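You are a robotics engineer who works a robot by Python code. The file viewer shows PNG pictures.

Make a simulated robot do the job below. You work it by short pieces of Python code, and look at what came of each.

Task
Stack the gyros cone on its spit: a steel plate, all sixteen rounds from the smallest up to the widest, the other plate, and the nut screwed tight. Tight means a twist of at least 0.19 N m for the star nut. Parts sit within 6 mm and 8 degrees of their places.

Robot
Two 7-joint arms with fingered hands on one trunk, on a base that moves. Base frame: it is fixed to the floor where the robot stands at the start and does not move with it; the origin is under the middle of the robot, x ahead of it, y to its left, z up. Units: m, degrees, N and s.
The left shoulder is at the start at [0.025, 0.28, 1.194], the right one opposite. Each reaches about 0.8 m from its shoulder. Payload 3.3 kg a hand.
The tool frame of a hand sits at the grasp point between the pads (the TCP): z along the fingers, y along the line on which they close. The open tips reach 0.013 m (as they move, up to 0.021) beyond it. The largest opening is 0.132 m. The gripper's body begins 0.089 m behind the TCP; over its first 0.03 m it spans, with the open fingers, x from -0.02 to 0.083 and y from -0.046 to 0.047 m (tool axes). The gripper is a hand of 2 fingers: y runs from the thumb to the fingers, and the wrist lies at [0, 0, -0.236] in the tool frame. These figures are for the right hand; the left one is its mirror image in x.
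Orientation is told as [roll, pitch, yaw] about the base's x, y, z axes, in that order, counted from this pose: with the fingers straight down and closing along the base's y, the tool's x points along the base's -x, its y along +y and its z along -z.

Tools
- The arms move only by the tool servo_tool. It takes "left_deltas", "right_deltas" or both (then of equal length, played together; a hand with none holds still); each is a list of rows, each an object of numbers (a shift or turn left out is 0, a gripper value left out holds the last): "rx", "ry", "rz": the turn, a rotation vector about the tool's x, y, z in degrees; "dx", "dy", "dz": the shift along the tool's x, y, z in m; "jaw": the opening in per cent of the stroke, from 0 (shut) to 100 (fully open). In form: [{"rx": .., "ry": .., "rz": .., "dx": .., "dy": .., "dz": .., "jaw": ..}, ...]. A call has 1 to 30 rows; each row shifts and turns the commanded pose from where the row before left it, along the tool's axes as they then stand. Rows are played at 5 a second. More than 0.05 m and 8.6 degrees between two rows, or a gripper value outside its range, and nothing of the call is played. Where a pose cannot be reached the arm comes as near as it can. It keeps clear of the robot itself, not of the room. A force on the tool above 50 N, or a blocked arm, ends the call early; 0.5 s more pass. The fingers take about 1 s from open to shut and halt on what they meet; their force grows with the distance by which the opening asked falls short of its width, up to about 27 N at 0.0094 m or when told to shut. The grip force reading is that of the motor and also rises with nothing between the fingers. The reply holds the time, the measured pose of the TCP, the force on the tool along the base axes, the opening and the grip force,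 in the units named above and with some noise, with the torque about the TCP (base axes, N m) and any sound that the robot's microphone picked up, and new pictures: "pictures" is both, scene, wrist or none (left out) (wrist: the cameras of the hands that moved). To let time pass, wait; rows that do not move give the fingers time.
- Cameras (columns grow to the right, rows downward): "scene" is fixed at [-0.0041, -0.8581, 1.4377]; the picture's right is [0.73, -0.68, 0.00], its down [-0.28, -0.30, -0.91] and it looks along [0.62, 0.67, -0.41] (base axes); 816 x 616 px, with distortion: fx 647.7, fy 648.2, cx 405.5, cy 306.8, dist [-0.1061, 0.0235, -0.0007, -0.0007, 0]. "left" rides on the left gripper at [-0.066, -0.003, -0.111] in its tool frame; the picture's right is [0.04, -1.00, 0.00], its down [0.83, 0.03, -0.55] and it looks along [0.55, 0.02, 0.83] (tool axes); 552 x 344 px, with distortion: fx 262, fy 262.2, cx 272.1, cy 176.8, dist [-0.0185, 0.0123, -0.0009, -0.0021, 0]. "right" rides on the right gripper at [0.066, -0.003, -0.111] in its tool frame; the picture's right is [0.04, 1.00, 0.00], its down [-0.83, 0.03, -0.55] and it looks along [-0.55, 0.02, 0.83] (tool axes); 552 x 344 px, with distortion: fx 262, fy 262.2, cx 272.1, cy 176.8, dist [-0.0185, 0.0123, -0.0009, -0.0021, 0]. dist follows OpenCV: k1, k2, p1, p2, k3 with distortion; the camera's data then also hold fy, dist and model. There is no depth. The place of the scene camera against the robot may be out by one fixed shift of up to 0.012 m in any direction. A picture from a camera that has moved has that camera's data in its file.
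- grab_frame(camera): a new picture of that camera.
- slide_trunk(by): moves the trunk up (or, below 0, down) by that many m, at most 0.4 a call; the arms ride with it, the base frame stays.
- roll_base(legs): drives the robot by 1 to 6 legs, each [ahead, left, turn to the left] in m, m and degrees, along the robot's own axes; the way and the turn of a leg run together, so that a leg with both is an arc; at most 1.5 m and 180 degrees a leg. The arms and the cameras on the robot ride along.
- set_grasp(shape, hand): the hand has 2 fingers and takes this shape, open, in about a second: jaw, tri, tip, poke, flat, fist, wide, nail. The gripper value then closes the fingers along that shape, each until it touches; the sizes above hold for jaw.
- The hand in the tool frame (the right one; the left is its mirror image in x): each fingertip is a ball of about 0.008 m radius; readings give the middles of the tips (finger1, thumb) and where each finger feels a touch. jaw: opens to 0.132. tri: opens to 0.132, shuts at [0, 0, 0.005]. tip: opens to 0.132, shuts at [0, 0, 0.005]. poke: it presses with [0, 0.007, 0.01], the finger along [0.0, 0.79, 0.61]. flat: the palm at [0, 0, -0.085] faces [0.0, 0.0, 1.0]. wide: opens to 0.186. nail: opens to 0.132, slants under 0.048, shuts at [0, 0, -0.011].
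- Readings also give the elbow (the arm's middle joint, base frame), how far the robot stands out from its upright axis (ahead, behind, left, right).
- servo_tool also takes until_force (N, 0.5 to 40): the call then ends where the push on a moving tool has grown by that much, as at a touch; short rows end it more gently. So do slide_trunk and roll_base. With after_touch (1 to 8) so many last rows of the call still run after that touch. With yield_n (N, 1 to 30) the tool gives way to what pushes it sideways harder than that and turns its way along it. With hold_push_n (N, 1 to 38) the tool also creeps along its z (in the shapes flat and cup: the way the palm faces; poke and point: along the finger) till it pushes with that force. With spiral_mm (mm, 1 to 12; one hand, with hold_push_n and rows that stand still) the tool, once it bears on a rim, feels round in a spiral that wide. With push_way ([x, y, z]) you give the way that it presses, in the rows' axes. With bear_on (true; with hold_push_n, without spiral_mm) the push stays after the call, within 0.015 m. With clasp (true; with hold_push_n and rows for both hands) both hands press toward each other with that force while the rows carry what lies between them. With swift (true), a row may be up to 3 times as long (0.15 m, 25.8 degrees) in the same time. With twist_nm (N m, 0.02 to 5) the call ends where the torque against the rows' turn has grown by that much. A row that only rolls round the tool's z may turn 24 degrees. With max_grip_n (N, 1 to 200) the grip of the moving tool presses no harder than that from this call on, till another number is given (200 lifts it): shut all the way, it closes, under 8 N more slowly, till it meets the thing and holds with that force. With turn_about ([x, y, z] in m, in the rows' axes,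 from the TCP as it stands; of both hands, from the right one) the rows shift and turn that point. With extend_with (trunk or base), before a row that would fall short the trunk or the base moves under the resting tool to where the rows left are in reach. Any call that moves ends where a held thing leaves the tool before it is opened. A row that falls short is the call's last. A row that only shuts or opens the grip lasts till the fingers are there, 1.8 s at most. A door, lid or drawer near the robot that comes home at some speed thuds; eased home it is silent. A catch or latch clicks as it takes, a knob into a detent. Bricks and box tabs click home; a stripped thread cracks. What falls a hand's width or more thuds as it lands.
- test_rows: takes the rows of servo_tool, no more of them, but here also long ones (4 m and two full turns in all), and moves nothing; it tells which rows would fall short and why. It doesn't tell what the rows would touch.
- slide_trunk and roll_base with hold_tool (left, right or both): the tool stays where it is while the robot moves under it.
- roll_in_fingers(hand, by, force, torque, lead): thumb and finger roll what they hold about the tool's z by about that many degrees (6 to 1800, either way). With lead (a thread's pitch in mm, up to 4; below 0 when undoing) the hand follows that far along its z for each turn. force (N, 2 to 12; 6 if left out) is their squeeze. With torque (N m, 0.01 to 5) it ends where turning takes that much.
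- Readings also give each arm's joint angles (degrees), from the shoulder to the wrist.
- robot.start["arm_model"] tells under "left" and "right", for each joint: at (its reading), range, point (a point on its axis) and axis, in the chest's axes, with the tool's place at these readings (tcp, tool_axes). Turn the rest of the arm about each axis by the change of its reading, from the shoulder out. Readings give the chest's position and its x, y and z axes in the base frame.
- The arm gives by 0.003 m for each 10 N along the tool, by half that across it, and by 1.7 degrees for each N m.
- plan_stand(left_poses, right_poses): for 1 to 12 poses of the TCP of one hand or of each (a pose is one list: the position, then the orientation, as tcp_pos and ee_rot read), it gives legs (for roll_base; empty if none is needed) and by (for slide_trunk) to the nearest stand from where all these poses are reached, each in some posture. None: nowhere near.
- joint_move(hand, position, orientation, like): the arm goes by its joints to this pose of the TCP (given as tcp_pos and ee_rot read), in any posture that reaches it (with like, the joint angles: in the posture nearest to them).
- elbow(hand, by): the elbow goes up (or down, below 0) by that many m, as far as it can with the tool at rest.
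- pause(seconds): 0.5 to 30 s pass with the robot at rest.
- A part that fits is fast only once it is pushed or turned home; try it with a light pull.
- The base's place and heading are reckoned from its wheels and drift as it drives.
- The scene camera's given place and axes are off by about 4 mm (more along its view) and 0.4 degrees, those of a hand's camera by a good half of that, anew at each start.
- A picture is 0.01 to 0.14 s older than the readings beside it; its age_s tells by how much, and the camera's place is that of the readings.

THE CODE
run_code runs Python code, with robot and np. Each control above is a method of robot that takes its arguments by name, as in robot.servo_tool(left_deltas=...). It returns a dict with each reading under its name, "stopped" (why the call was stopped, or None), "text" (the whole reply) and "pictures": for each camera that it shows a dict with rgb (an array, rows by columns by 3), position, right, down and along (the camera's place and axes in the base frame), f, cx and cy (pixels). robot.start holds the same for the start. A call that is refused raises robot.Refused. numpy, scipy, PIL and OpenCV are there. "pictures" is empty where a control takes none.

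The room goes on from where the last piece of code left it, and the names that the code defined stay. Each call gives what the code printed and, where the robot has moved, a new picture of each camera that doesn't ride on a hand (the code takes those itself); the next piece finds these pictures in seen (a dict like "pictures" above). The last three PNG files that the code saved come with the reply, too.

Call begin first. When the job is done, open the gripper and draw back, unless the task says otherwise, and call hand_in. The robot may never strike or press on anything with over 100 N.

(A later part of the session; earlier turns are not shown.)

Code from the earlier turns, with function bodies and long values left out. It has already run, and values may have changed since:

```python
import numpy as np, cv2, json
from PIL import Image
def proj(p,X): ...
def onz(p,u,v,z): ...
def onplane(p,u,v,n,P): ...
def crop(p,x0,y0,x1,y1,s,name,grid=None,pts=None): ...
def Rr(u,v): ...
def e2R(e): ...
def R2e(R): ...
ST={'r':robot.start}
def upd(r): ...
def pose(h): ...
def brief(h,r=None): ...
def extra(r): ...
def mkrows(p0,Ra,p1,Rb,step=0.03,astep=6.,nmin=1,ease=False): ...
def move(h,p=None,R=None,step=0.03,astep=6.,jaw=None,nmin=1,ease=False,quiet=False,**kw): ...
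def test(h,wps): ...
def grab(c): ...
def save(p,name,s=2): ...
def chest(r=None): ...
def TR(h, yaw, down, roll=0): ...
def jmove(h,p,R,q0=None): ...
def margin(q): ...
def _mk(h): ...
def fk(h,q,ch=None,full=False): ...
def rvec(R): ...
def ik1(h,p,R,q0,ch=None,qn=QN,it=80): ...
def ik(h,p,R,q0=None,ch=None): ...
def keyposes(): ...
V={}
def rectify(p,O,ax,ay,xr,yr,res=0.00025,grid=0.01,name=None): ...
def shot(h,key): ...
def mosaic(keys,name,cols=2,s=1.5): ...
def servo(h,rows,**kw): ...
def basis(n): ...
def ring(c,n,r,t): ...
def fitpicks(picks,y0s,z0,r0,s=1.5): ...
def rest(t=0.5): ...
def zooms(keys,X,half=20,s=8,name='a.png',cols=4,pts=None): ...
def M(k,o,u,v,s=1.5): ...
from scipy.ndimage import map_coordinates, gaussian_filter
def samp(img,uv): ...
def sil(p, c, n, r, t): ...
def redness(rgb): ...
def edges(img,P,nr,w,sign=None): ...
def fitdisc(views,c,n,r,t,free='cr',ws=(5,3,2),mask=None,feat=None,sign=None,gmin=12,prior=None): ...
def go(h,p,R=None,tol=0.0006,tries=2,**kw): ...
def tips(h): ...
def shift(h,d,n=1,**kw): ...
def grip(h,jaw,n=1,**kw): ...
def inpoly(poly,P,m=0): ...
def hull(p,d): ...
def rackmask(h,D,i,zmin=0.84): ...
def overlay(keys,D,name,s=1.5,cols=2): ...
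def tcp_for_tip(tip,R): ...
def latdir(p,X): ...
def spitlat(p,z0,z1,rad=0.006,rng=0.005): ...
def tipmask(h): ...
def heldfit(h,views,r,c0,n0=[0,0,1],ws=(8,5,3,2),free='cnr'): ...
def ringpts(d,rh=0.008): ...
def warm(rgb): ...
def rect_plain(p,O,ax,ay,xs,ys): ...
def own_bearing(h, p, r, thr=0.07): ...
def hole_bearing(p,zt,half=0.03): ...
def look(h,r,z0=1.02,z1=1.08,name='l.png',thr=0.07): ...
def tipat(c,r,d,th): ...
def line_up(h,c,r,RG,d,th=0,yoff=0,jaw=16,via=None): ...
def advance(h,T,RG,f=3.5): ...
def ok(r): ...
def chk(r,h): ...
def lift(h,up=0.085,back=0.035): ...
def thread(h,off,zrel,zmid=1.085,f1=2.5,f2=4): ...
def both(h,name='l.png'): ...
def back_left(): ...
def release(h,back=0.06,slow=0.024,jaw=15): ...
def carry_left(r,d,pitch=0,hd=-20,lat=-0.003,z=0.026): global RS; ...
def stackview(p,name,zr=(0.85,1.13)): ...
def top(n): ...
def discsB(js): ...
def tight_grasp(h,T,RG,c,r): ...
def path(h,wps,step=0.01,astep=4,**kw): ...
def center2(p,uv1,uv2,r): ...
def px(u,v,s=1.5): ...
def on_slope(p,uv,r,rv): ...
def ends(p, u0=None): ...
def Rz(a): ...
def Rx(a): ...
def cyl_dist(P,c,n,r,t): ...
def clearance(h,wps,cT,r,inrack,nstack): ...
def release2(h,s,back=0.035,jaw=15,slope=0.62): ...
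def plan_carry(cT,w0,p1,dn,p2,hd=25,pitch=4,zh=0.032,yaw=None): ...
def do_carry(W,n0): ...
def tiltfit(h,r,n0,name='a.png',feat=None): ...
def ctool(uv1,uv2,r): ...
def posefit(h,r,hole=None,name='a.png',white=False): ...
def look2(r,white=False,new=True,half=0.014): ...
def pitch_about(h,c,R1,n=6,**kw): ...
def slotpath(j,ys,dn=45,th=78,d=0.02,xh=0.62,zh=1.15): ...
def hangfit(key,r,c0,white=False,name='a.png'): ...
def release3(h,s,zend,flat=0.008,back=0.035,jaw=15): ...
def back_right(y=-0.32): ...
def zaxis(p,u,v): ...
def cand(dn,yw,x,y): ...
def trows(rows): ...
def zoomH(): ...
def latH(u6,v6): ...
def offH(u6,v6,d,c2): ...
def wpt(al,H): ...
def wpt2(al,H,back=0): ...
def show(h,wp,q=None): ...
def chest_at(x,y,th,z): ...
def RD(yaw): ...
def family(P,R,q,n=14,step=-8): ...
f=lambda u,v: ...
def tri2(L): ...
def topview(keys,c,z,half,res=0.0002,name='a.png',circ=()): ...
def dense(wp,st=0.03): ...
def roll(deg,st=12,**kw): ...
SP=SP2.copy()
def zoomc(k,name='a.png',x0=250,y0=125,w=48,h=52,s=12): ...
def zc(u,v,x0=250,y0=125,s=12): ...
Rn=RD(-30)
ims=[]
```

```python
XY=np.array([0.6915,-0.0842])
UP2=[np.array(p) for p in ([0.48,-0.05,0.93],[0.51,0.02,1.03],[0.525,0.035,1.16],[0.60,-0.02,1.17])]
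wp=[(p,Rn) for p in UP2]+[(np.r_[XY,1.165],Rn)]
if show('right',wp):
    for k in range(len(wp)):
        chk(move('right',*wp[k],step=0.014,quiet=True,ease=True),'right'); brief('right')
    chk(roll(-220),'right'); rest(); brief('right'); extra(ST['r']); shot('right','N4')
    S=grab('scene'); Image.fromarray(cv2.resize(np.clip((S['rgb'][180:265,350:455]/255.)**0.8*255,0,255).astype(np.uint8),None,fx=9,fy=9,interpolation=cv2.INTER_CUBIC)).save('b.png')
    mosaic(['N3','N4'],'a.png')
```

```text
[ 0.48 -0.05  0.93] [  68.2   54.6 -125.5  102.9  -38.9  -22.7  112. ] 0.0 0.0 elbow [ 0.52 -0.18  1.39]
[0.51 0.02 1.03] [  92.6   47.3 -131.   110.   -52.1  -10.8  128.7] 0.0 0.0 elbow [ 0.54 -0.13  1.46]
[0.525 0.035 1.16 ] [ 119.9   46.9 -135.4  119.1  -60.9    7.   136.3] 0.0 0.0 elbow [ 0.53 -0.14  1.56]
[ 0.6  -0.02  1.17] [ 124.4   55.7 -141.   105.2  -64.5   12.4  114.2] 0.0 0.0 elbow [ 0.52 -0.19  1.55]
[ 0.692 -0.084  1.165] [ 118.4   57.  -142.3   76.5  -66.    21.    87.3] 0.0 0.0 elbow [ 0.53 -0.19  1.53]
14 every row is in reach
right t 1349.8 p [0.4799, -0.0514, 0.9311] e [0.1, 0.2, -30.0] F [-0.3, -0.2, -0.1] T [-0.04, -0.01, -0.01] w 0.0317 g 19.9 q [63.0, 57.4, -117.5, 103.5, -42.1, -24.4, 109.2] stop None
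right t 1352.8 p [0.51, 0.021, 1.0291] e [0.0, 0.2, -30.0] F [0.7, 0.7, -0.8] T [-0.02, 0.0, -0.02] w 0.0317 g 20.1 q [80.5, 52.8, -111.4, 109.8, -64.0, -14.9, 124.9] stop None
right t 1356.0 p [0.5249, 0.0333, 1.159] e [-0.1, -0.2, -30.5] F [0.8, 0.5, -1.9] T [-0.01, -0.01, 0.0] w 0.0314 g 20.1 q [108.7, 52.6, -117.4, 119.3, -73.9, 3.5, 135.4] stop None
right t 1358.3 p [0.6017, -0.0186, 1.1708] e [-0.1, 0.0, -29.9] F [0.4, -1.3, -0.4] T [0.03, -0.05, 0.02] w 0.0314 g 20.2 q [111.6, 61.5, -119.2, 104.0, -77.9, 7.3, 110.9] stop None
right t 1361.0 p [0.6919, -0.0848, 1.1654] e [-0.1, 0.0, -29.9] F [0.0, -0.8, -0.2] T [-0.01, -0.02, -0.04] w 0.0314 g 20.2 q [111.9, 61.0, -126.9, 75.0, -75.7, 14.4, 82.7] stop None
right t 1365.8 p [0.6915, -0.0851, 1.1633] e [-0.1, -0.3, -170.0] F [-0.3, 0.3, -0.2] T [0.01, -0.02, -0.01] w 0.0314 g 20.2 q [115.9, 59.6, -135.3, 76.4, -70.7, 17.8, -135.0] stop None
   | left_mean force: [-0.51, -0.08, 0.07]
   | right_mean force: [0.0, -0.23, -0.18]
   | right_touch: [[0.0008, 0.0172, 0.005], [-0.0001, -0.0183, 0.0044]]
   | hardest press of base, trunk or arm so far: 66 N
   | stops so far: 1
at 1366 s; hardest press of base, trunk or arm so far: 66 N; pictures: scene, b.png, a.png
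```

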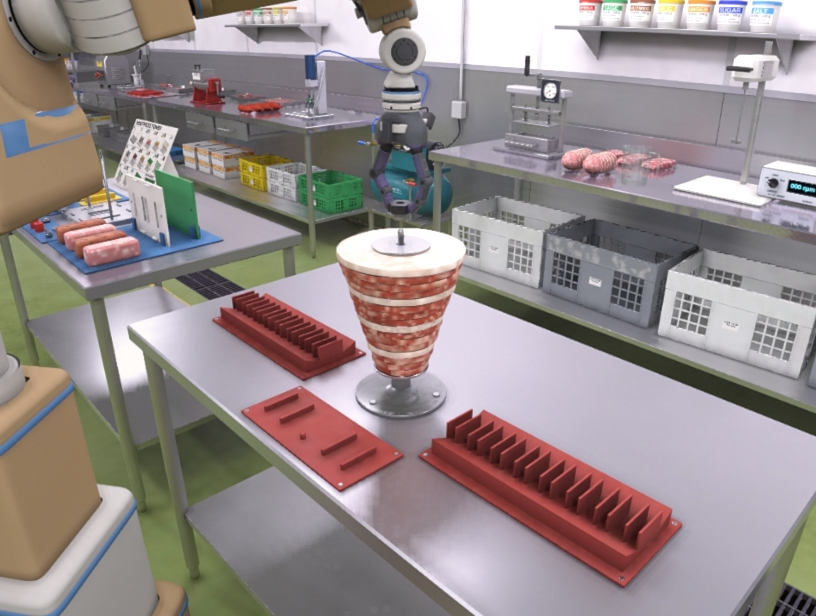

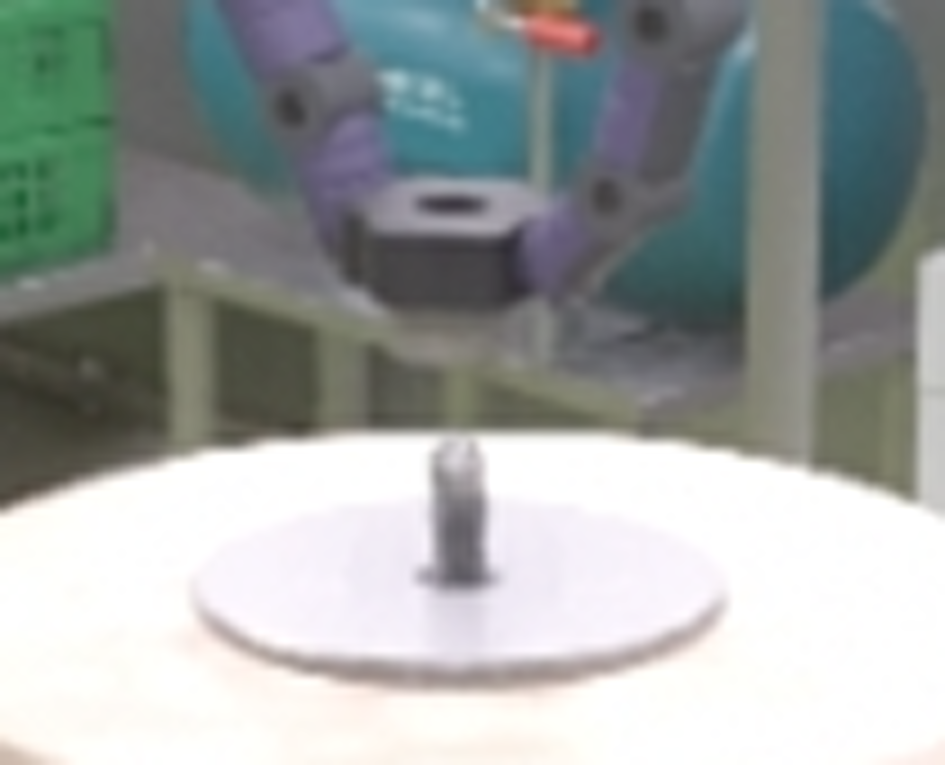

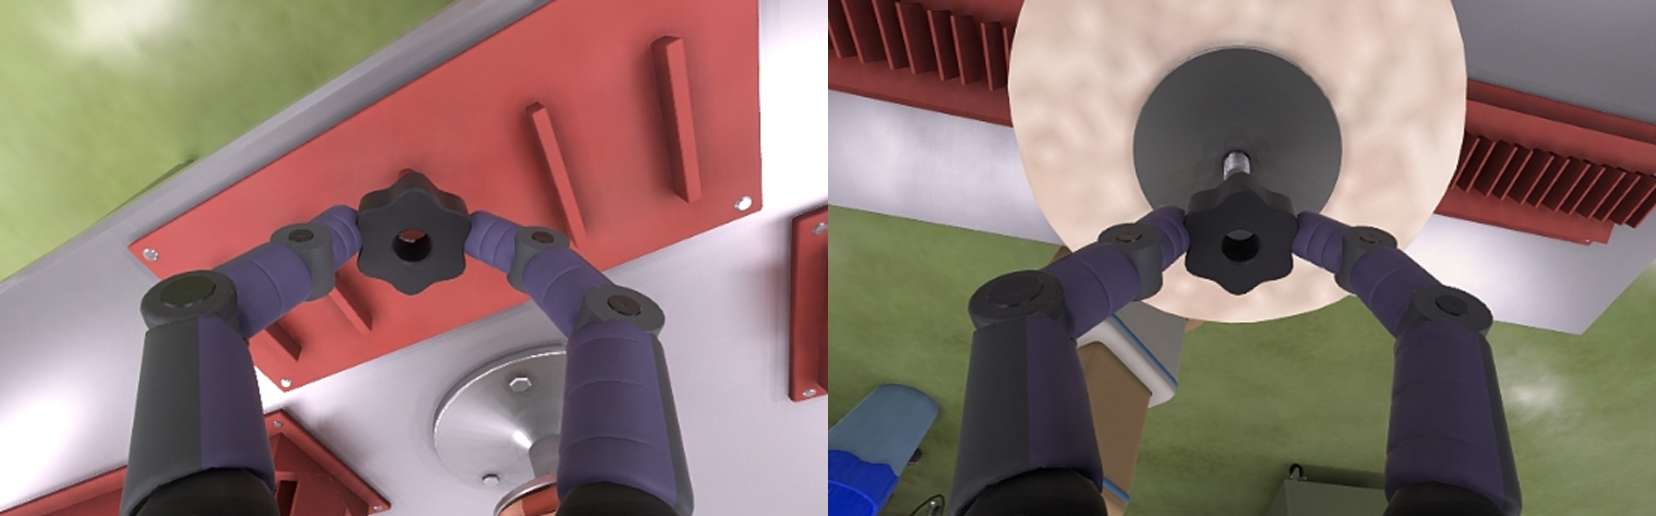

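```python
def platefit(k,z=1.093,a0=-100,a1=100):
    v=V[k]; fw=np.array(v['along'])[:2]; a=np.arctan2(-fw[1],-fw[0])+np.radians(np.arange(a0,a1,3.)); rs=np.arange(0.042,0.058,0.0001); P=[]
    I=v['rgb'].astype(float).mean(2)[...,None]
    for t in a:
        Q=np.c_[SP[0]+rs*np.cos(t),SP[1]+rs*np.sin(t),np.full(len(rs),z)]; g=np.gradient(gaussian_filter(samp(I,proj(v,Q))[:,0],3)); P.append(Q[g.argmax(),:2])
    P=np.array(P); sol=np.linalg.lstsq(np.c_[2*P,np.ones(len(P))],(P**2).sum(1),rcond=None)[0]; rr_=np.sqrt(sol[2]+sol[0]**2+sol[1]**2)
    print(k,'centre',sol[:2].round(4),'r %.4f'%rr_,'tcp',v['tcp'][0],'cam-tcp',(v['tcp'][1].T@(np.array(v['position'])-v['tcp'][0])*1e3).round(1)); return sol[:2]
c0=platefit('N0',a0=-180,a1=180); c1=platefit('P9',a0=-180,a1=180); c0b=platefit('N0',a0=-110,a1=110); c4=platefit('N4',a0=-110,a1=110)
print('tip N0',onz(V['N0'],*zc(292,333,y0=115),1.120).round(4))
print('nut N4',onz(V['N4'],274.2,163.1,V['N4']['tcp'][0][2]+0.0024).round(4))
```

```text
N0 centre [ 0.6903 -0.0828] r 0.0488 tcp [ 0.6905 -0.0844  1.1387] cam-tcp [  65.5   -2.  -111.8]
P9 centre [ 0.6883 -0.082 ] r 0.0487 tcp [ 0.6928 -0.0851  1.1299] cam-tcp [  68.    -3.2 -112.4]
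N0 centre [ 0.6903 -0.0828] r 0.0488 tcp [ 0.6905 -0.0844  1.1387] cam-tcp [  65.5   -2.  -111.8]
N4 centre [ 0.693  -0.0846] r 0.0491 tcp [ 0.6915 -0.0851  1.1633] cam-tcp [  64.7   -2.7 -111.9]
tip N0 [ 0.6898 -0.0821  1.12  ]
nut N4 [ 0.6922 -0.0857  1.1657]
at 1366 s; hardest press of base, trunk or arm so far: 66 N; pictures: none, as the robot has not moved
```

```python
XY=np.array([0.6917,-0.0843]); Rs=RD(-170)
go('right',np.r_[XY,1.153],Rs,step=0.004,tol=0.0007,tries=2)
rr=move('right',np.r_[XY,1.125],Rs,step=0.0012,until_force=3); rest(); brief('right'); extra(ST['r']); shot('right','N5')
def sideview(name='b.png',k='N5'):
    S=grab('scene'); a=cv2.resize(np.clip((S['rgb'][195:265,360:445]/255.)**0.8*255,0,255).astype(np.uint8),(850,700),interpolation=cv2.INTER_CUBIC)
    b=cv2.resize(V[k]['rgb'][105:205,225:325],(700,700),interpolation=cv2.INTER_CUBIC); b=np.clip((b/255.)**0.55*255,0,255).astype(np.uint8)
    Image.fromarray(np.hstack([a,b])).save(name)
sideview()
```

```text
right t 1368.6 p [0.6915, -0.0863, 1.1523] e [0.1, -0.1, -170.1] F [0.5, -0.5, -0.6] T [-0.04, 0.01, 0.0] w 0.0314 g 19.8 q [112.9, 59.9, -132.6, 75.7, -70.7, 16.3, -135.3] stop None
STOPPED stopped in row 23 (right hand): the force on the tool changed by as much as was asked; the commanded pose now lies on the row's line, as far along as the tool got
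right t 1373.7 p [0.6925, -0.0836, 1.128] e [0.1, 0.0, -170.1] F [4.7, -1.6, -0.8] T [0.06, 0.01, -0.02] w 0.0305 g 20.4 q [105.8, 60.1, -128.1, 74.1, -68.4, 13.8, -135.5] stop stopped in row 23 (right hand): the force on the tool changed by as much as was asked; the commanded pose now lies on the row's line, as far along as the tool got
   | right_touch: [[-0.0002, 0.0181, 0.0057], [0.0002, -0.0186, 0.0057]]
   | right joints allow a turn about the tool's z of: [310.0, -40.0]
   | hardest press of base, trunk or arm so far: 66 N
   | stops so far: 1
   | stopped in row 23 (right hand): the force on the tool changed by as much as was asked; the commanded pose now lies on the row's line, as far along as the tool got
right t 1374.2 p [0.6925, -0.0836, 1.128] e [0.1, 0.0, -170.1] F [4.5, -2.5, -1.9] T [0.03, 0.01, -0.03] w 0.0305 g 19.7 q [105.9, 60.1, -128.1, 74.2, -68.4, 13.8, -135.5] stop None
   | left_mean force: [-0.19, -0.3, 0.08]
   | right_mean force: [4.83, -1.73, -1.66]
   | right_touch: [[0.0003, 0.018, 0.0043], [0.0003, -0.0173, 0.0053]]
   | hardest press of base, trunk or arm so far: 66 N
   | stops so far: 1
at 1374 s; hardest press of base, trunk or arm so far: 66 N; pictures: scene, b.png
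```

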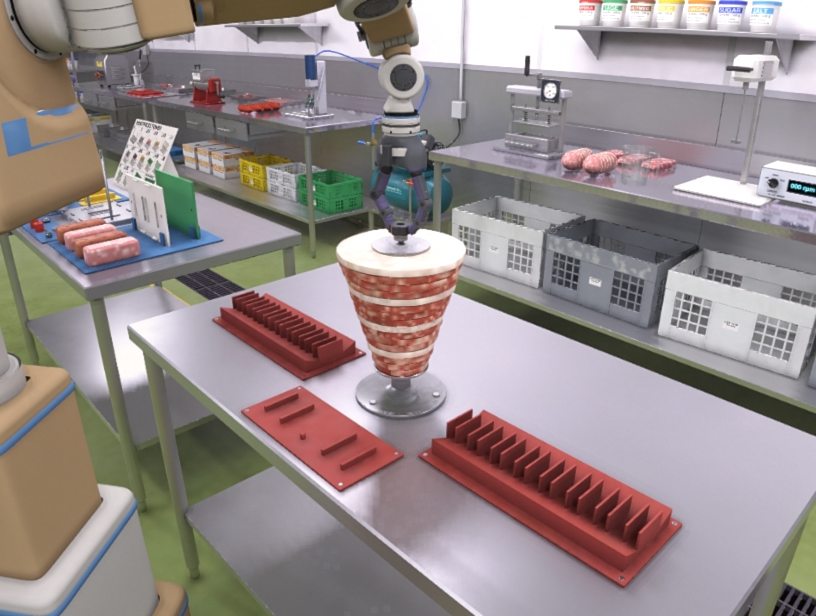

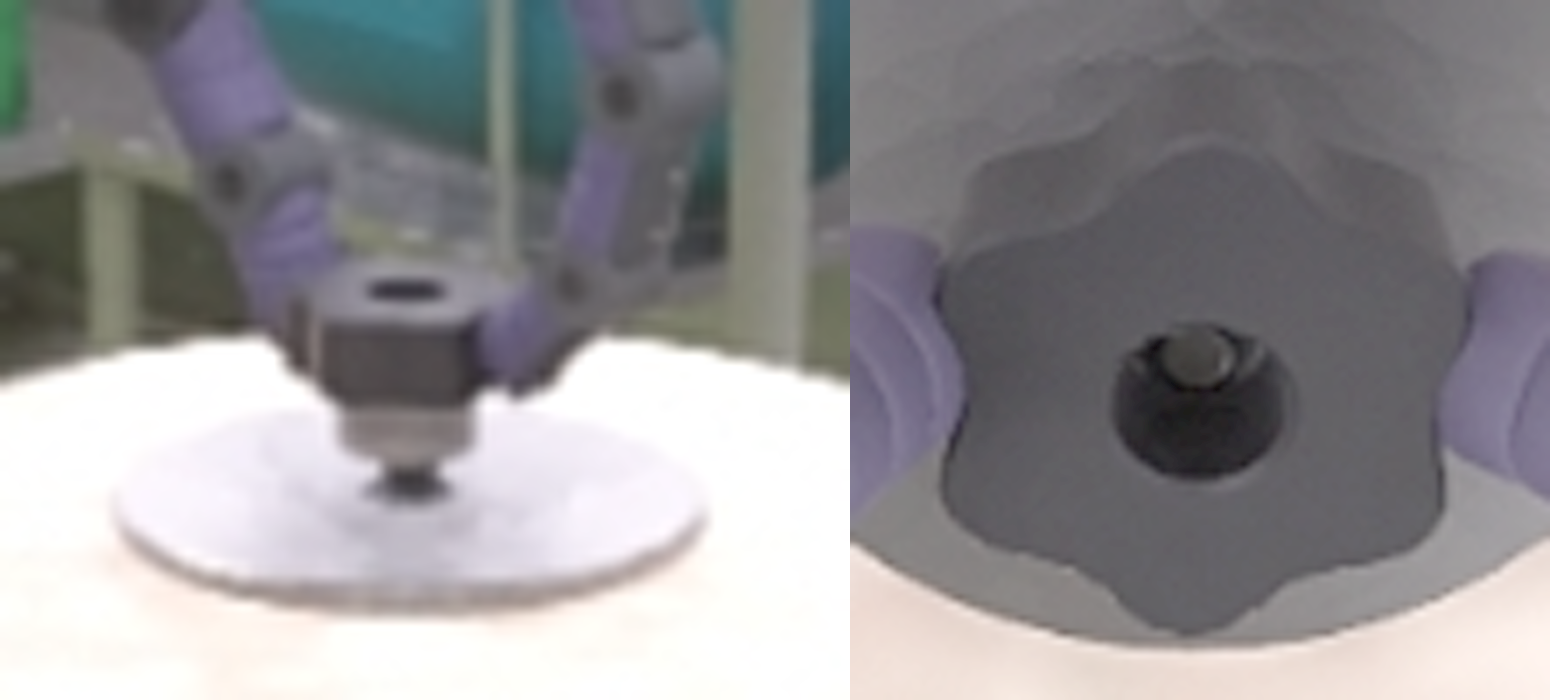

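```python
def mf(t=0.8):
    r=upd(robot.pause(seconds=t)); return np.array(r['right_mean force'])
shift('right',[0.001,-0.0003,0],1); print(mf()); brief('right')
def turn(deg,st=12,**kw):
    n=max(1,int(np.ceil(abs(deg)/st))); r=servo('right',[dict(rz=deg/n) for i in range(n)],**kw); brief('right')
    for l in r['text'].split('\n'):
        if any(w in l for w in ('sound','click','crack','thud','left the tool','twist','turned')): print('   |',l)
    return r
rr=turn(96,8,hold_push_n=3,twist_nm=0.15); print(rr['text'][-700:]); print(mf()); shot('right','N5'); sideview()
```

```text
[ 3.29 -0.4  -2.39]
right t 1375.5 p [0.6927, -0.0838, 1.1281] e [0.1, -0.1, -170.1] F [4.4, 1.1, -2.7] T [0.07, -0.02, 0.01] w 0.0304 g 19.9 q [105.8, 60.1, -128.1, 73.8, -68.4, 14.0, -135.8] stop None
right t 1378.3 p [0.6916, -0.0854, 1.126] e [-0.1, 0.4, 94.1] F [0.4, -4.1, 1.5] T [0.0, -0.03, 0.06] w 0.0305 g 20.2 q [95.4, 62.1, -109.5, 70.6, -77.1, 6.9, -45.0] stop None
right_gripper_width: 0.0305
right_grip_force: 20.2
right_shape: jaw
right_fingertips: [[-0.0001, 0.0229, 0.0044], [0.0014, -0.0234, 0.005]]
right_touch: [[0.0002, 0.0182, 0.0051], [0.0, -0.0171, 0.0048]]
right_joint angles: [95.4, 62.1, -109.5, 70.6, -77.1, 6.9, -45.0]
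right_elbow: [0.5286, -0.2046, 1.4772]
right joints allow a turn about the tool's z of: [220.0, -130.0]
trunk travel left (down, up): [-0.752, 0.009]
robot x, y, heading: [0.0528, 0.0789, 40.4]
stands out: [0.632, 0.286, 0.461, 0.622]
chest position: [0.0559, 0.0811, 1.4696]
chest axes: [[0.7624, 0.6471, -0.0027], [-0.6471, 0.7624, 0.0016], [0.0031, 0.0006, 1.0]]
hardest press of base, trunk or arm so far: 66 N
stops so far: 1
[ 0.42 -4.23  1.46]
at 1379 s; hardest press of base, trunk or arm so far: 66 N; pictures: scene, b.png
```

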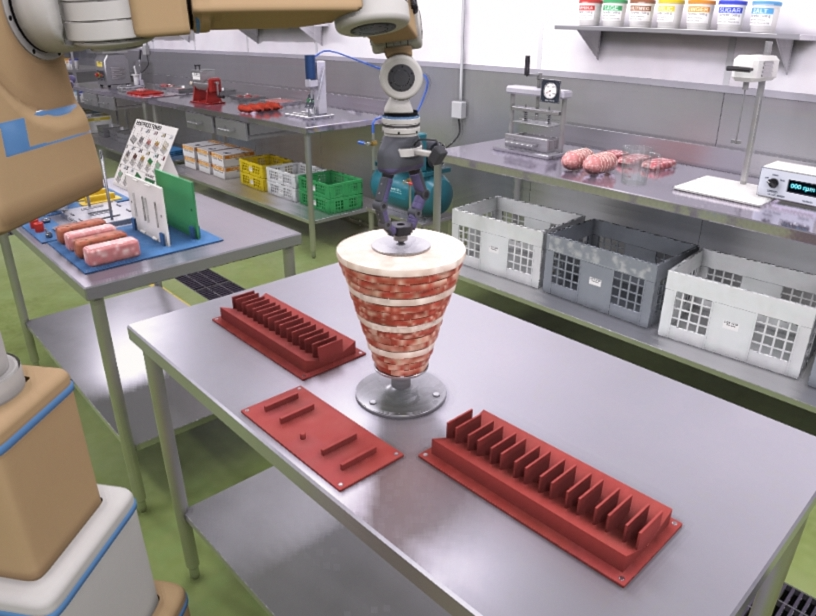

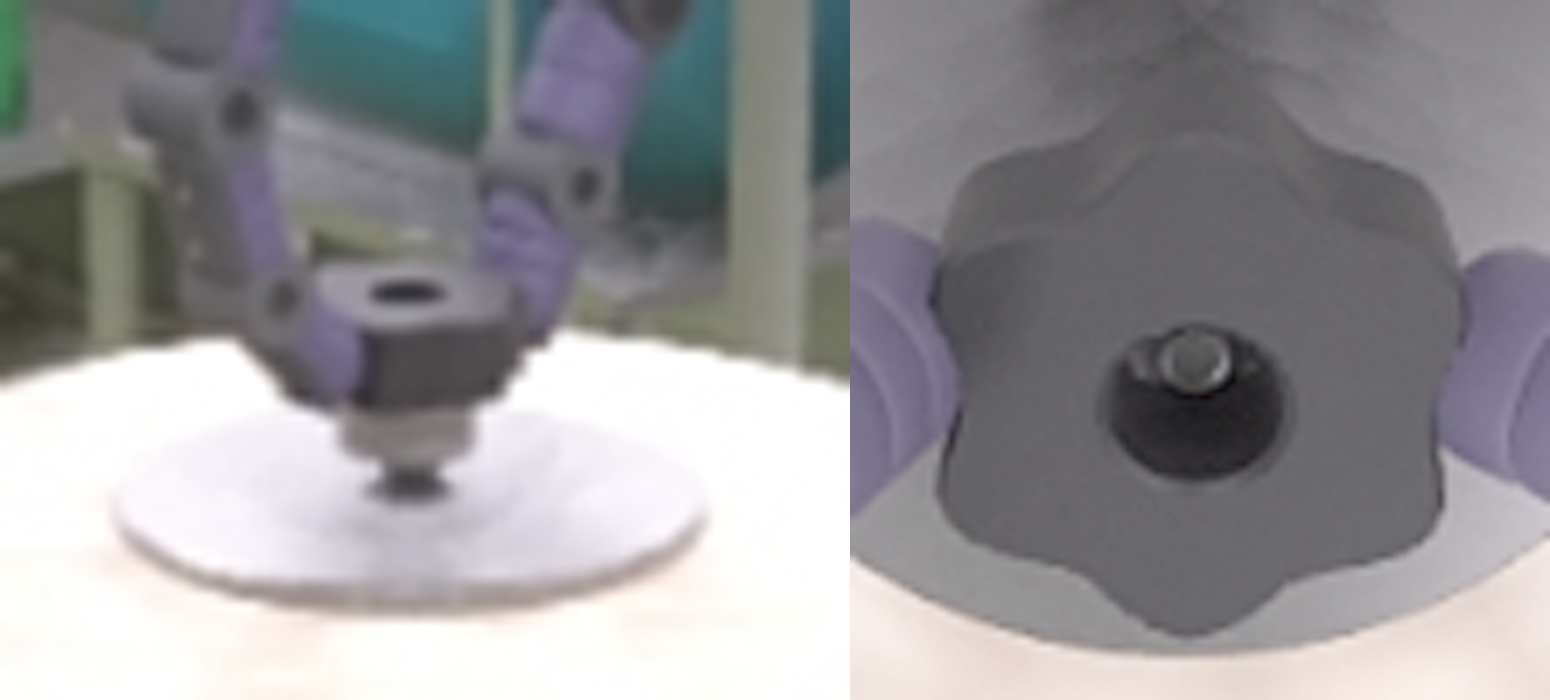

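```python
rr=turn(204,10,hold_push_n=3,twist_nm=0.15); print(mf(),ST['r']['right_ft_torque']); z0=pose('right')[0][2]
rr=shift('right',[0,0,0.004],8,until_force=4); brief('right'); print(mf(), 'rise',pose('right')[0][2]-z0)
shot('right','N5'); sideview()
```

```text
right t 1383.7 p [0.692, -0.084, 1.1254] e [-0.4, -0.1, -110.0] F [-1.6, 3.5, 0.4] T [0.05, 0.03, 0.02] w 0.0308 g 19.8 q [83.3, 62.2, -88.3, 65.7, -84.9, -0.8, 153.7] stop None
[-0.76  2.76  1.03] [0.05, 0.04, 0.03]
STOPPED stopped in row 4 (right hand): the force on the tool changed by as much as was asked; the commanded pose now lies on the row's line, as far along as the tool got
right t 1385.7 p [0.6919, -0.0839, 1.1253] e [-0.3, -0.2, -109.9] F [-0.3, 2.0, 0.8] T [0.01, 0.0, 0.03] w 0.0309 g 19.7 q [88.6, 62.5, -95.9, 67.7, -83.1, 2.3, 155.5] stop stopped in row 4 (right hand): the force on the tool changed by as much as was asked; the commanded pose now lies on the row's line, as far along as the tool got
[-0.19  2.06  1.32] rise -9.999999999998899e-05
at 1387 s; hardest press of base, trunk or arm so far: 66 N; pictures: scene, b.png
```

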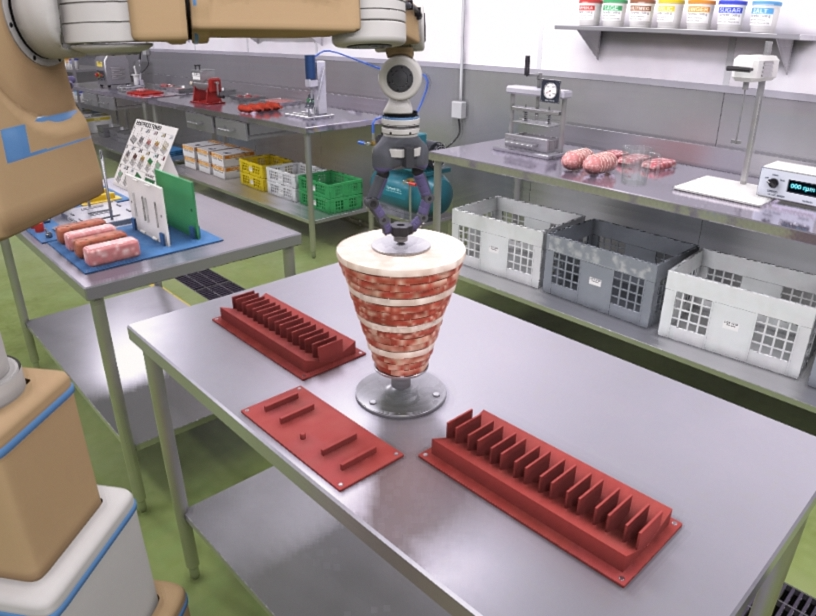

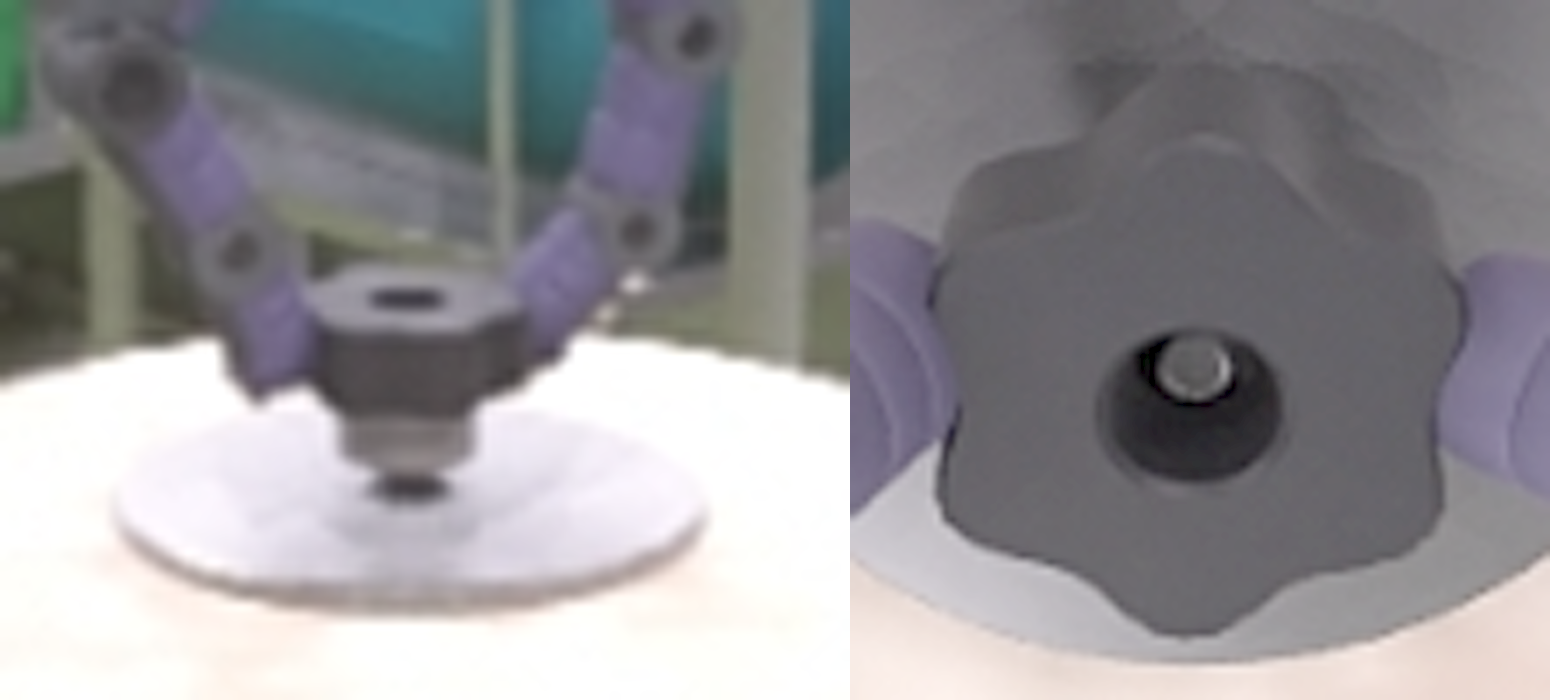

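```python
def yawnow(): 
    R=pose('right')[1]; return np.degrees(np.arctan2(-R[1,0],-R[0,0]))
XY=np.array([0.6918,-0.0843])
def regrip(back=300,z=None,g=20,yaw=None):
    y0=yawnow() if yaw is None else yaw; z=pose('right')[0][2] if z is None else z
    servo('right',[dict(jaw=46),dict(),dict()])
    go('right',np.r_[XY,z],RD(y0),tol=0.001,tries=0)
    chk(roll(-back,20),'right')
    go('right',np.r_[XY,z],RD(y0+back),tol=0.0007,tries=2)
    servo('right',[dict(jaw=28),dict()],max_grip_n=g); r=servo('right',[dict(jaw=5),dict(),dict(),dict()],max_grip_n=g); brief('right'); print('   ',r.get('right_touch'),r['right_mean force'])
    return r
regrip(300,1.1255); shot('right','N5'); sideview('a.png')
rr=turn(300,12,hold_push_n=3,twist_nm=0.15); print(mf(),ST['r']['right_ft_torque']); shot('right','N5'); sideview()
```

```text
right t 1388.8 p [0.69, -0.0837, 1.1256] e [0.3, 0.1, -109.8] F [0.3, -0.3, 0.0] T [0.02, 0.01, 0.01] w 0.0604 g 0.0 q [88.5, 63.5, -95.5, 69.9, -83.0, 1.4, 156.6] stop None
right t 1394.5 p [0.6922, -0.0842, 1.1255] e [0.0, -0.2, -170.1] F [0.1, -0.1, -0.2] T [-0.06, 0.01, 0.02] w 0.0604 g 0.1 q [108.3, 59.6, -131.3, 74.3, -67.9, 15.5, -135.1] stop None
right t 1397.4 p [0.6922, -0.0837, 1.1251] e [0.1, -0.2, -170.1] F [0.4, 2.3, -0.6] T [-0.03, -0.01, 0.01] w 0.0281 g 20.1 q [108.2, 59.7, -131.3, 74.4, -67.8, 15.4, -135.1] stop None
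    [[-0.0006, 0.0173, 0.0053], [-0.0002, -0.0191, 0.0046]] [-0.03, 0.95, 0.29]
right t 1402.9 p [0.6913, -0.0836, 1.1236] e [-0.1, 0.0, -110.3] F [-2.0, 2.7, 3.5] T [0.02, 0.01, 0.03] w 0.0299 g 20.3 q [84.9, 62.7, -89.8, 66.8, -85.0, -0.4, 154.7] stop None
[-1.46  2.69  3.52] [0.03, 0.04, 0.04]
at 1404 s; hardest press of base, trunk or arm so far: 66 N; pictures: scene, a.png, b.png
```

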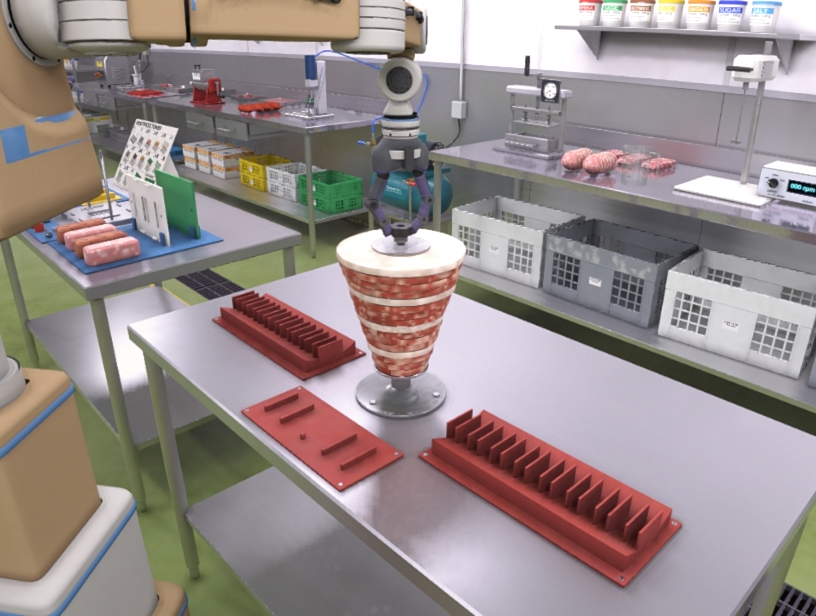

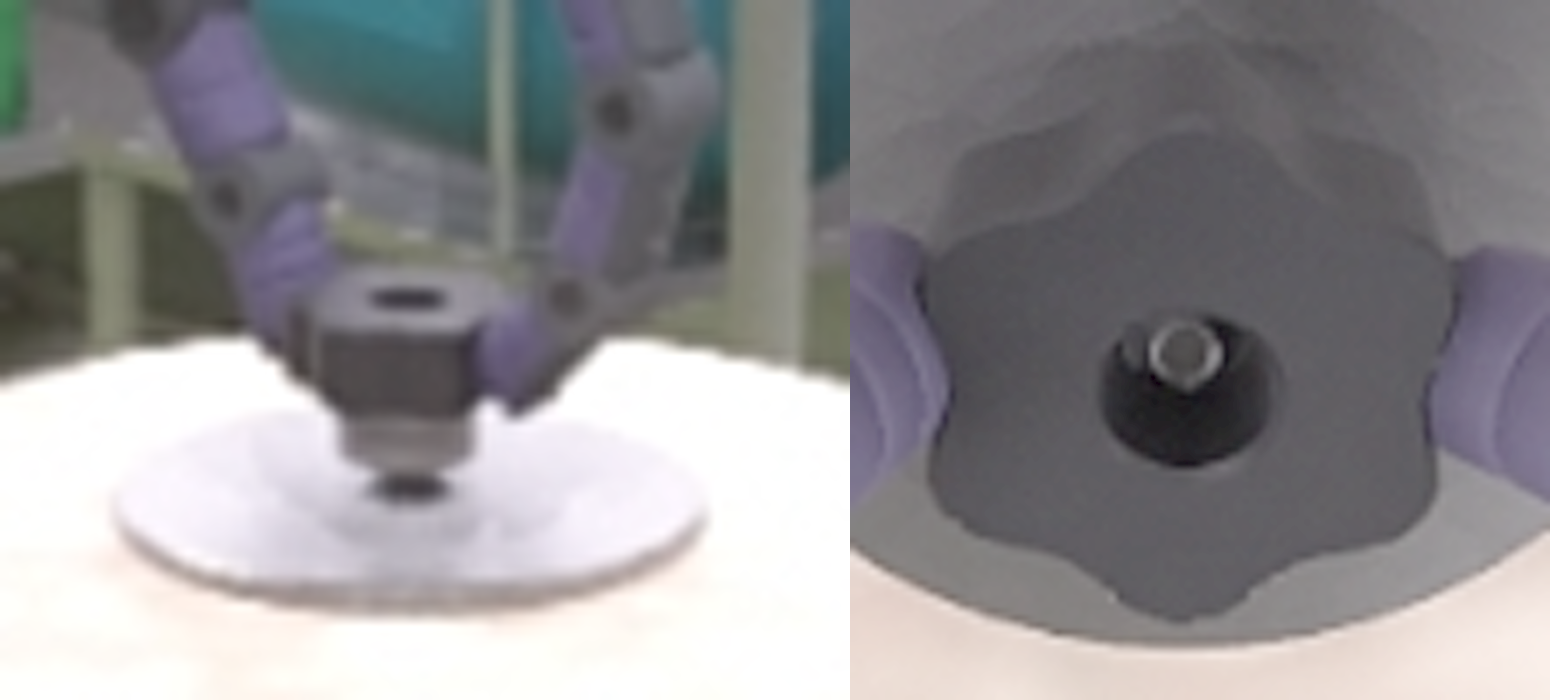

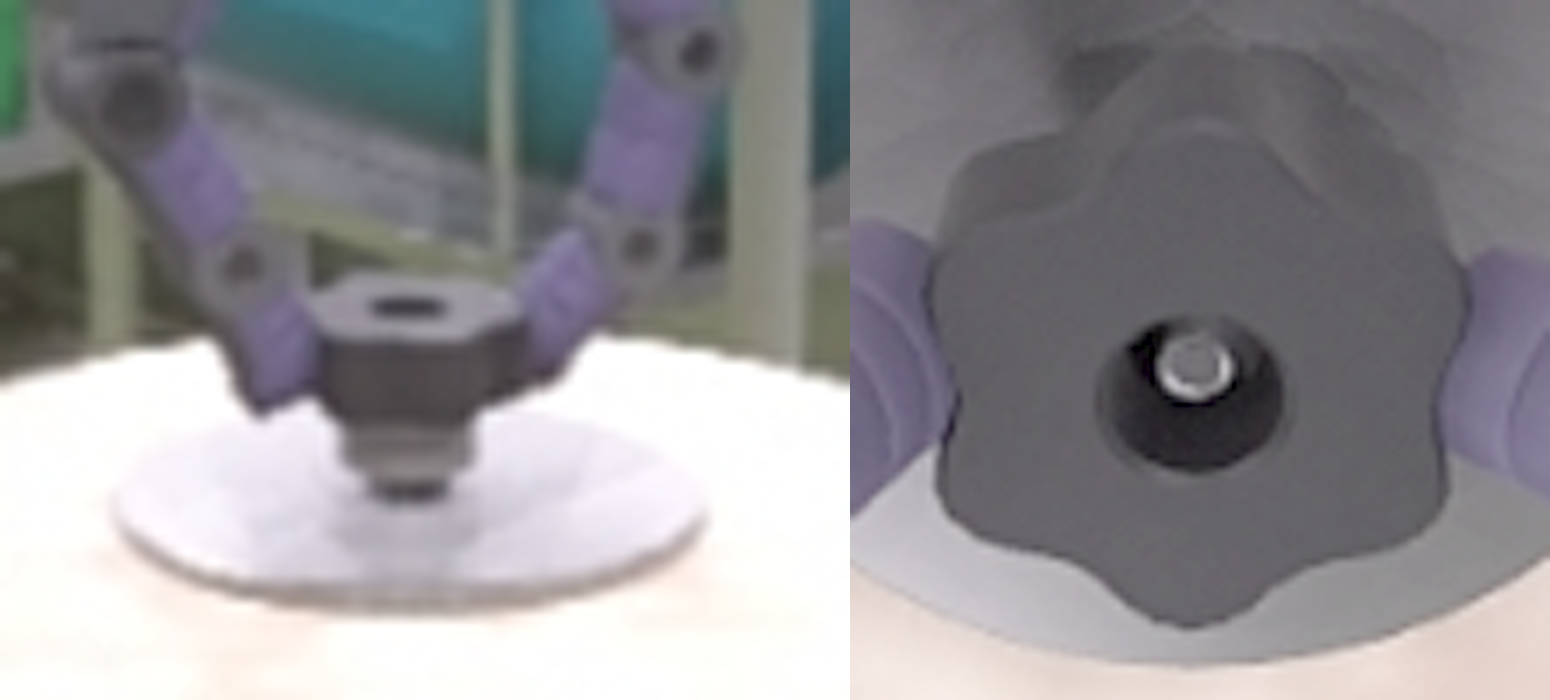

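```python
zz=1.1243; hist=[]
for k in range(4):
    regrip(300,zz,yaw=-110)
    rr=turn(300,12,hold_push_n=3,twist_nm=0.12); F=mf(); print(k,F,ST['r']['right_ft_torque'],'yaw',yawnow())
    if rr['stopped']: print(rr['stopped']); break
    zz-=0.00146
shot('right','N5'); sideview()
```

```text
right t 1406.3 p [0.6907, -0.0862, 1.1235] e [0.2, -0.3, -109.6] F [0.1, 0.0, 0.8] T [-0.02, -0.04, -0.01] w 0.0612 g 0.1 q [85.8, 63.1, -91.2, 68.4, -84.8, -0.4, 155.2] stop None
right t 1412.4 p [0.6938, -0.0851, 1.1239] e [-0.2, 0.0, -170.3] F [-0.8, -0.1, -0.4] T [0.0, 0.01, 0.0] w 0.0612 g 0.0 q [106.5, 60.4, -129.0, 74.2, -67.9, 14.3, -135.5] stop None
right t 1415.7 p [0.6935, -0.0847, 1.1235] e [0.0, -0.3, -170.3] F [2.1, 0.1, 0.9] T [-0.01, -0.03, 0.02] w 0.0298 g 20.0 q [106.3, 59.9, -129.1, 73.6, -68.1, 14.7, -135.7] stop None
    [[0.0, 0.0192, 0.0049], [0.0004, -0.0179, 0.0039]] [0.18, 0.32, 0.24]
right t 1421.2 p [0.6913, -0.0838, 1.1206] e [0.1, 0.0, -110.2] F [-1.1, 1.7, 3.5] T [0.0, 0.05, 0.06] w 0.0298 g 20.0 q [83.0, 62.6, -87.7, 66.6, -85.0, -1.4, 154.4] stop None
0 [-1.15  2.54  3.92] [0.01, 0.02, 0.08] yaw -110.5
right t 1424.9 p [0.6916, -0.0843, 1.122] e [0.2, 0.3, -109.6] F [0.8, 0.1, -0.5] T [0.01, 0.0, 0.03] w 0.0604 g 0.1 q [84.0, 63.3, -89.0, 67.8, -84.4, -1.0, 154.4] stop None
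right t 1431.2 p [0.6914, -0.0833, 1.1221] e [-0.1, -0.1, -169.9] F [-0.2, 0.2, -0.2] T [-0.03, 0.03, 0.01] w 0.0604 g 0.1 q [104.7, 60.5, -127.1, 73.8, -68.3, 13.6, -136.3] stop None
right t 1433.9 p [0.6905, -0.0836, 1.1219] e [0.0, -0.2, -169.9] F [-0.1, 1.3, 0.3] T [-0.04, -0.02, -0.03] w 0.0291 g 20.1 q [104.6, 60.5, -127.1, 73.8, -68.3, 13.6, -136.2] stop None
    [[-0.0002, 0.0179, 0.0052], [0.0001, -0.0176, 0.0049]] [-0.17, 0.54, 0.28]
right t 1439.4 p [0.6909, -0.0834, 1.1207] e [0.0, 0.0, -109.9] F [-2.3, 0.4, 2.8] T [-0.01, -0.04, 0.05] w 0.0298 g 20.4 q [81.4, 62.5, -86.1, 66.2, -84.9, -2.1, 153.7] stop None
1 [-1.98 -0.27  2.34] [-0.03, 0.06, 0.02] yaw -109.8
right t 1442.5 p [0.693, -0.0855, 1.1217] e [0.0, 0.1, -109.7] F [-0.1, -0.8, -0.2] T [-0.02, -0.01, -0.01] w 0.0607 g 0.0 q [81.7, 62.8, -86.3, 66.2, -84.8, -1.9, 153.3] stop None
right t 1448.4 p [0.6919, -0.0853, 1.1207] e [0.1, -0.3, -170.0] F [0.3, 0.5, -0.5] T [0.0, 0.05, 0.01] w 0.0607 g 0.0 q [105.3, 59.8, -128.7, 73.3, -67.7, 14.4, -135.9] stop None
right t 1451.2 p [0.691, -0.0853, 1.1201] e [0.2, -0.3, -170.0] F [-0.1, 0.6, -0.3] T [-0.02, 0.01, -0.01] w 0.0301 g 20.2 q [105.2, 59.8, -128.7, 73.4, -67.6, 14.4, -135.9] stop None
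    [[0.0003, 0.0175, 0.0047], [0.0001, -0.0184, 0.0054]] [-0.09, 0.83, -0.01]
STOPPED stopped in row 21 (right hand): the torque grew by the amount asked; the commanded pose is now the measured one
right t 1455.8 p [0.6911, -0.0838, 1.1188] e [-0.3, 0.4, -40.3] F [-2.7, 1.4, 1.2] T [0.01, -0.01, -0.29] w 0.0294 g 20.1 q [82.4, 62.0, -87.7, 65.2, -84.8, -1.2, 83.6] stop stopped in row 21 (right hand): the torque grew by the amount asked; the commanded pose is now the measured one
2 [-2.41  0.51  1.82] [0.0, -0.02, -0.3] yaw -40.4
stopped in row 21 (right hand): the torque grew by the amount asked; the commanded pose is now the measured one
at 1457 s; hardest press of base, trunk or arm so far: 66 N; pictures: scene, b.png
```

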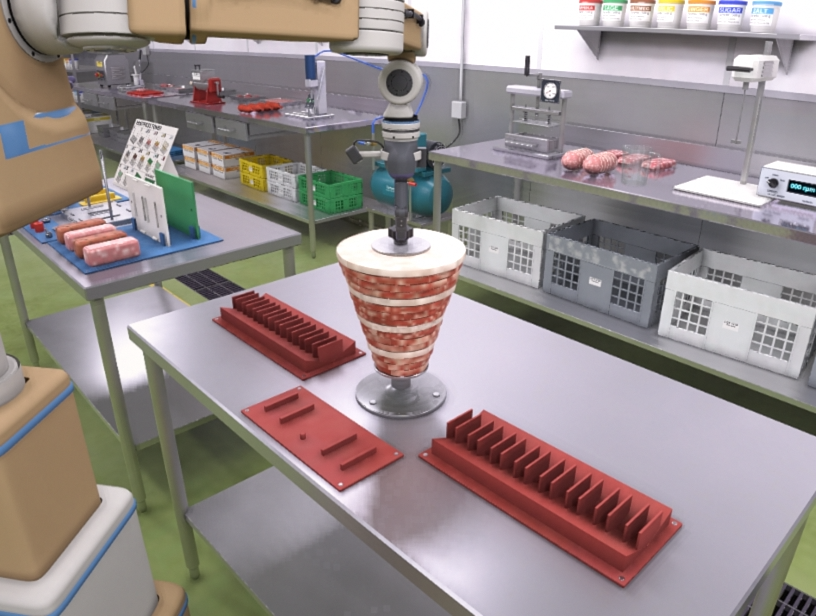

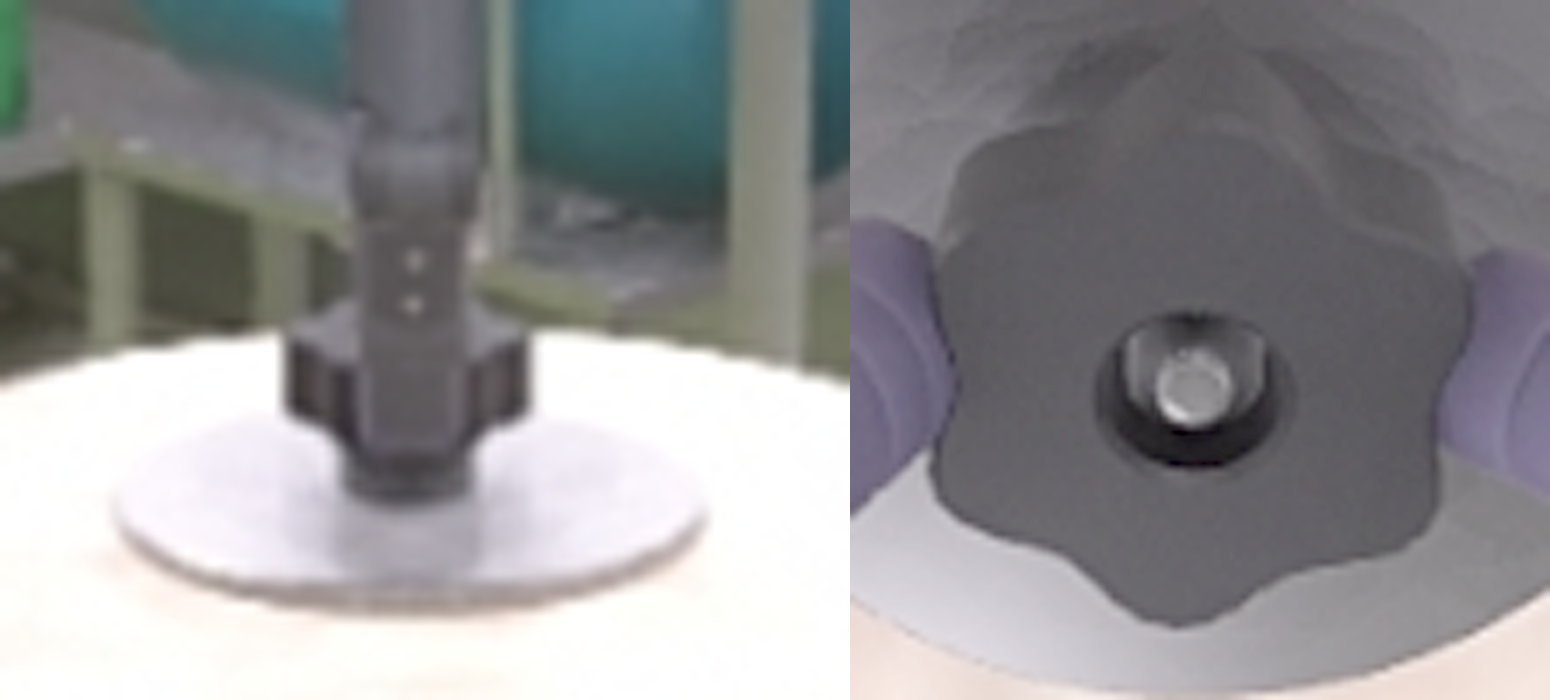

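```python
print(rr['text'][:400]); print([l for l in rr['text'].split('\n') if 'ound' in l or 'hear' in l or 'micro' in l])
def tq(n=5):
    T=[]
    for i in range(n):
        r=upd(robot.pause(seconds=0.5)); T.append(r['right_ft_torque'][2])
    return float(np.mean(T))
print('start',tq(),yawnow())
for k in range(14):
    r=servo('right',[dict(rz=1.0),dict()]); t=tq(4); print(k,'Tz %.3f'%t,'yaw %.1f'%yawnow(),'J7',ST['r']['right_joint angles'][6],ST['r']['right_mean force'])
    if t>0.24: break
shot('right','N6'); sideview(k='N6')
```

```text
time: 1455.8
left_tcp_pos: [0.382, 0.5483, 1.3427]
left_ee_rot: [-2.5, -87.1, -15.2]
left_ft_force: [0.3, 0.2, 0.3]
left_ft_torque: [0.03, 0.02, 0.01]
left_gripper_width: 0.1317
left_grip_force: 0.1
left_shape: jaw
left_fingertips: [[0.0, 0.0739, 0.005], [-0.0006, -0.0746, 0.0044]]
left_joint angles: [38.0, 24.7, -4.6, 86.5, -62.9, 3.1, 131.0]
left_elbow: [-0.0528, 0.5207, 1.2768]
right_tcp_pos: [
[]
start -0.318 -40.4
0 Tz -0.218 yaw -41.0 J7 84.3 [-2.19, 2.17, 1.62]
1 Tz -0.087 yaw -42.1 J7 86.8 [-2.69, 2.25, 0.52]
2 Tz 0.013 yaw -43.0 J7 87.7 [0.16, 2.23, -0.12]
3 Tz 0.083 yaw -43.7 J7 90.0 [-1.94, 0.32, -0.19]
4 Tz 0.150 yaw -44.6 J7 90.4 [-2.67, 2.09, 0.64]
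5 Tz 0.228 yaw -45.5 J7 92.6 [-3.03, 1.95, 0.8]
6 Tz 0.310 yaw -46.5 J7 93.7 [-0.48, 2.26, 0.08]
at 1477 s; hardest press of base, trunk or arm so far: 66 N; pictures: scene, b.png
```

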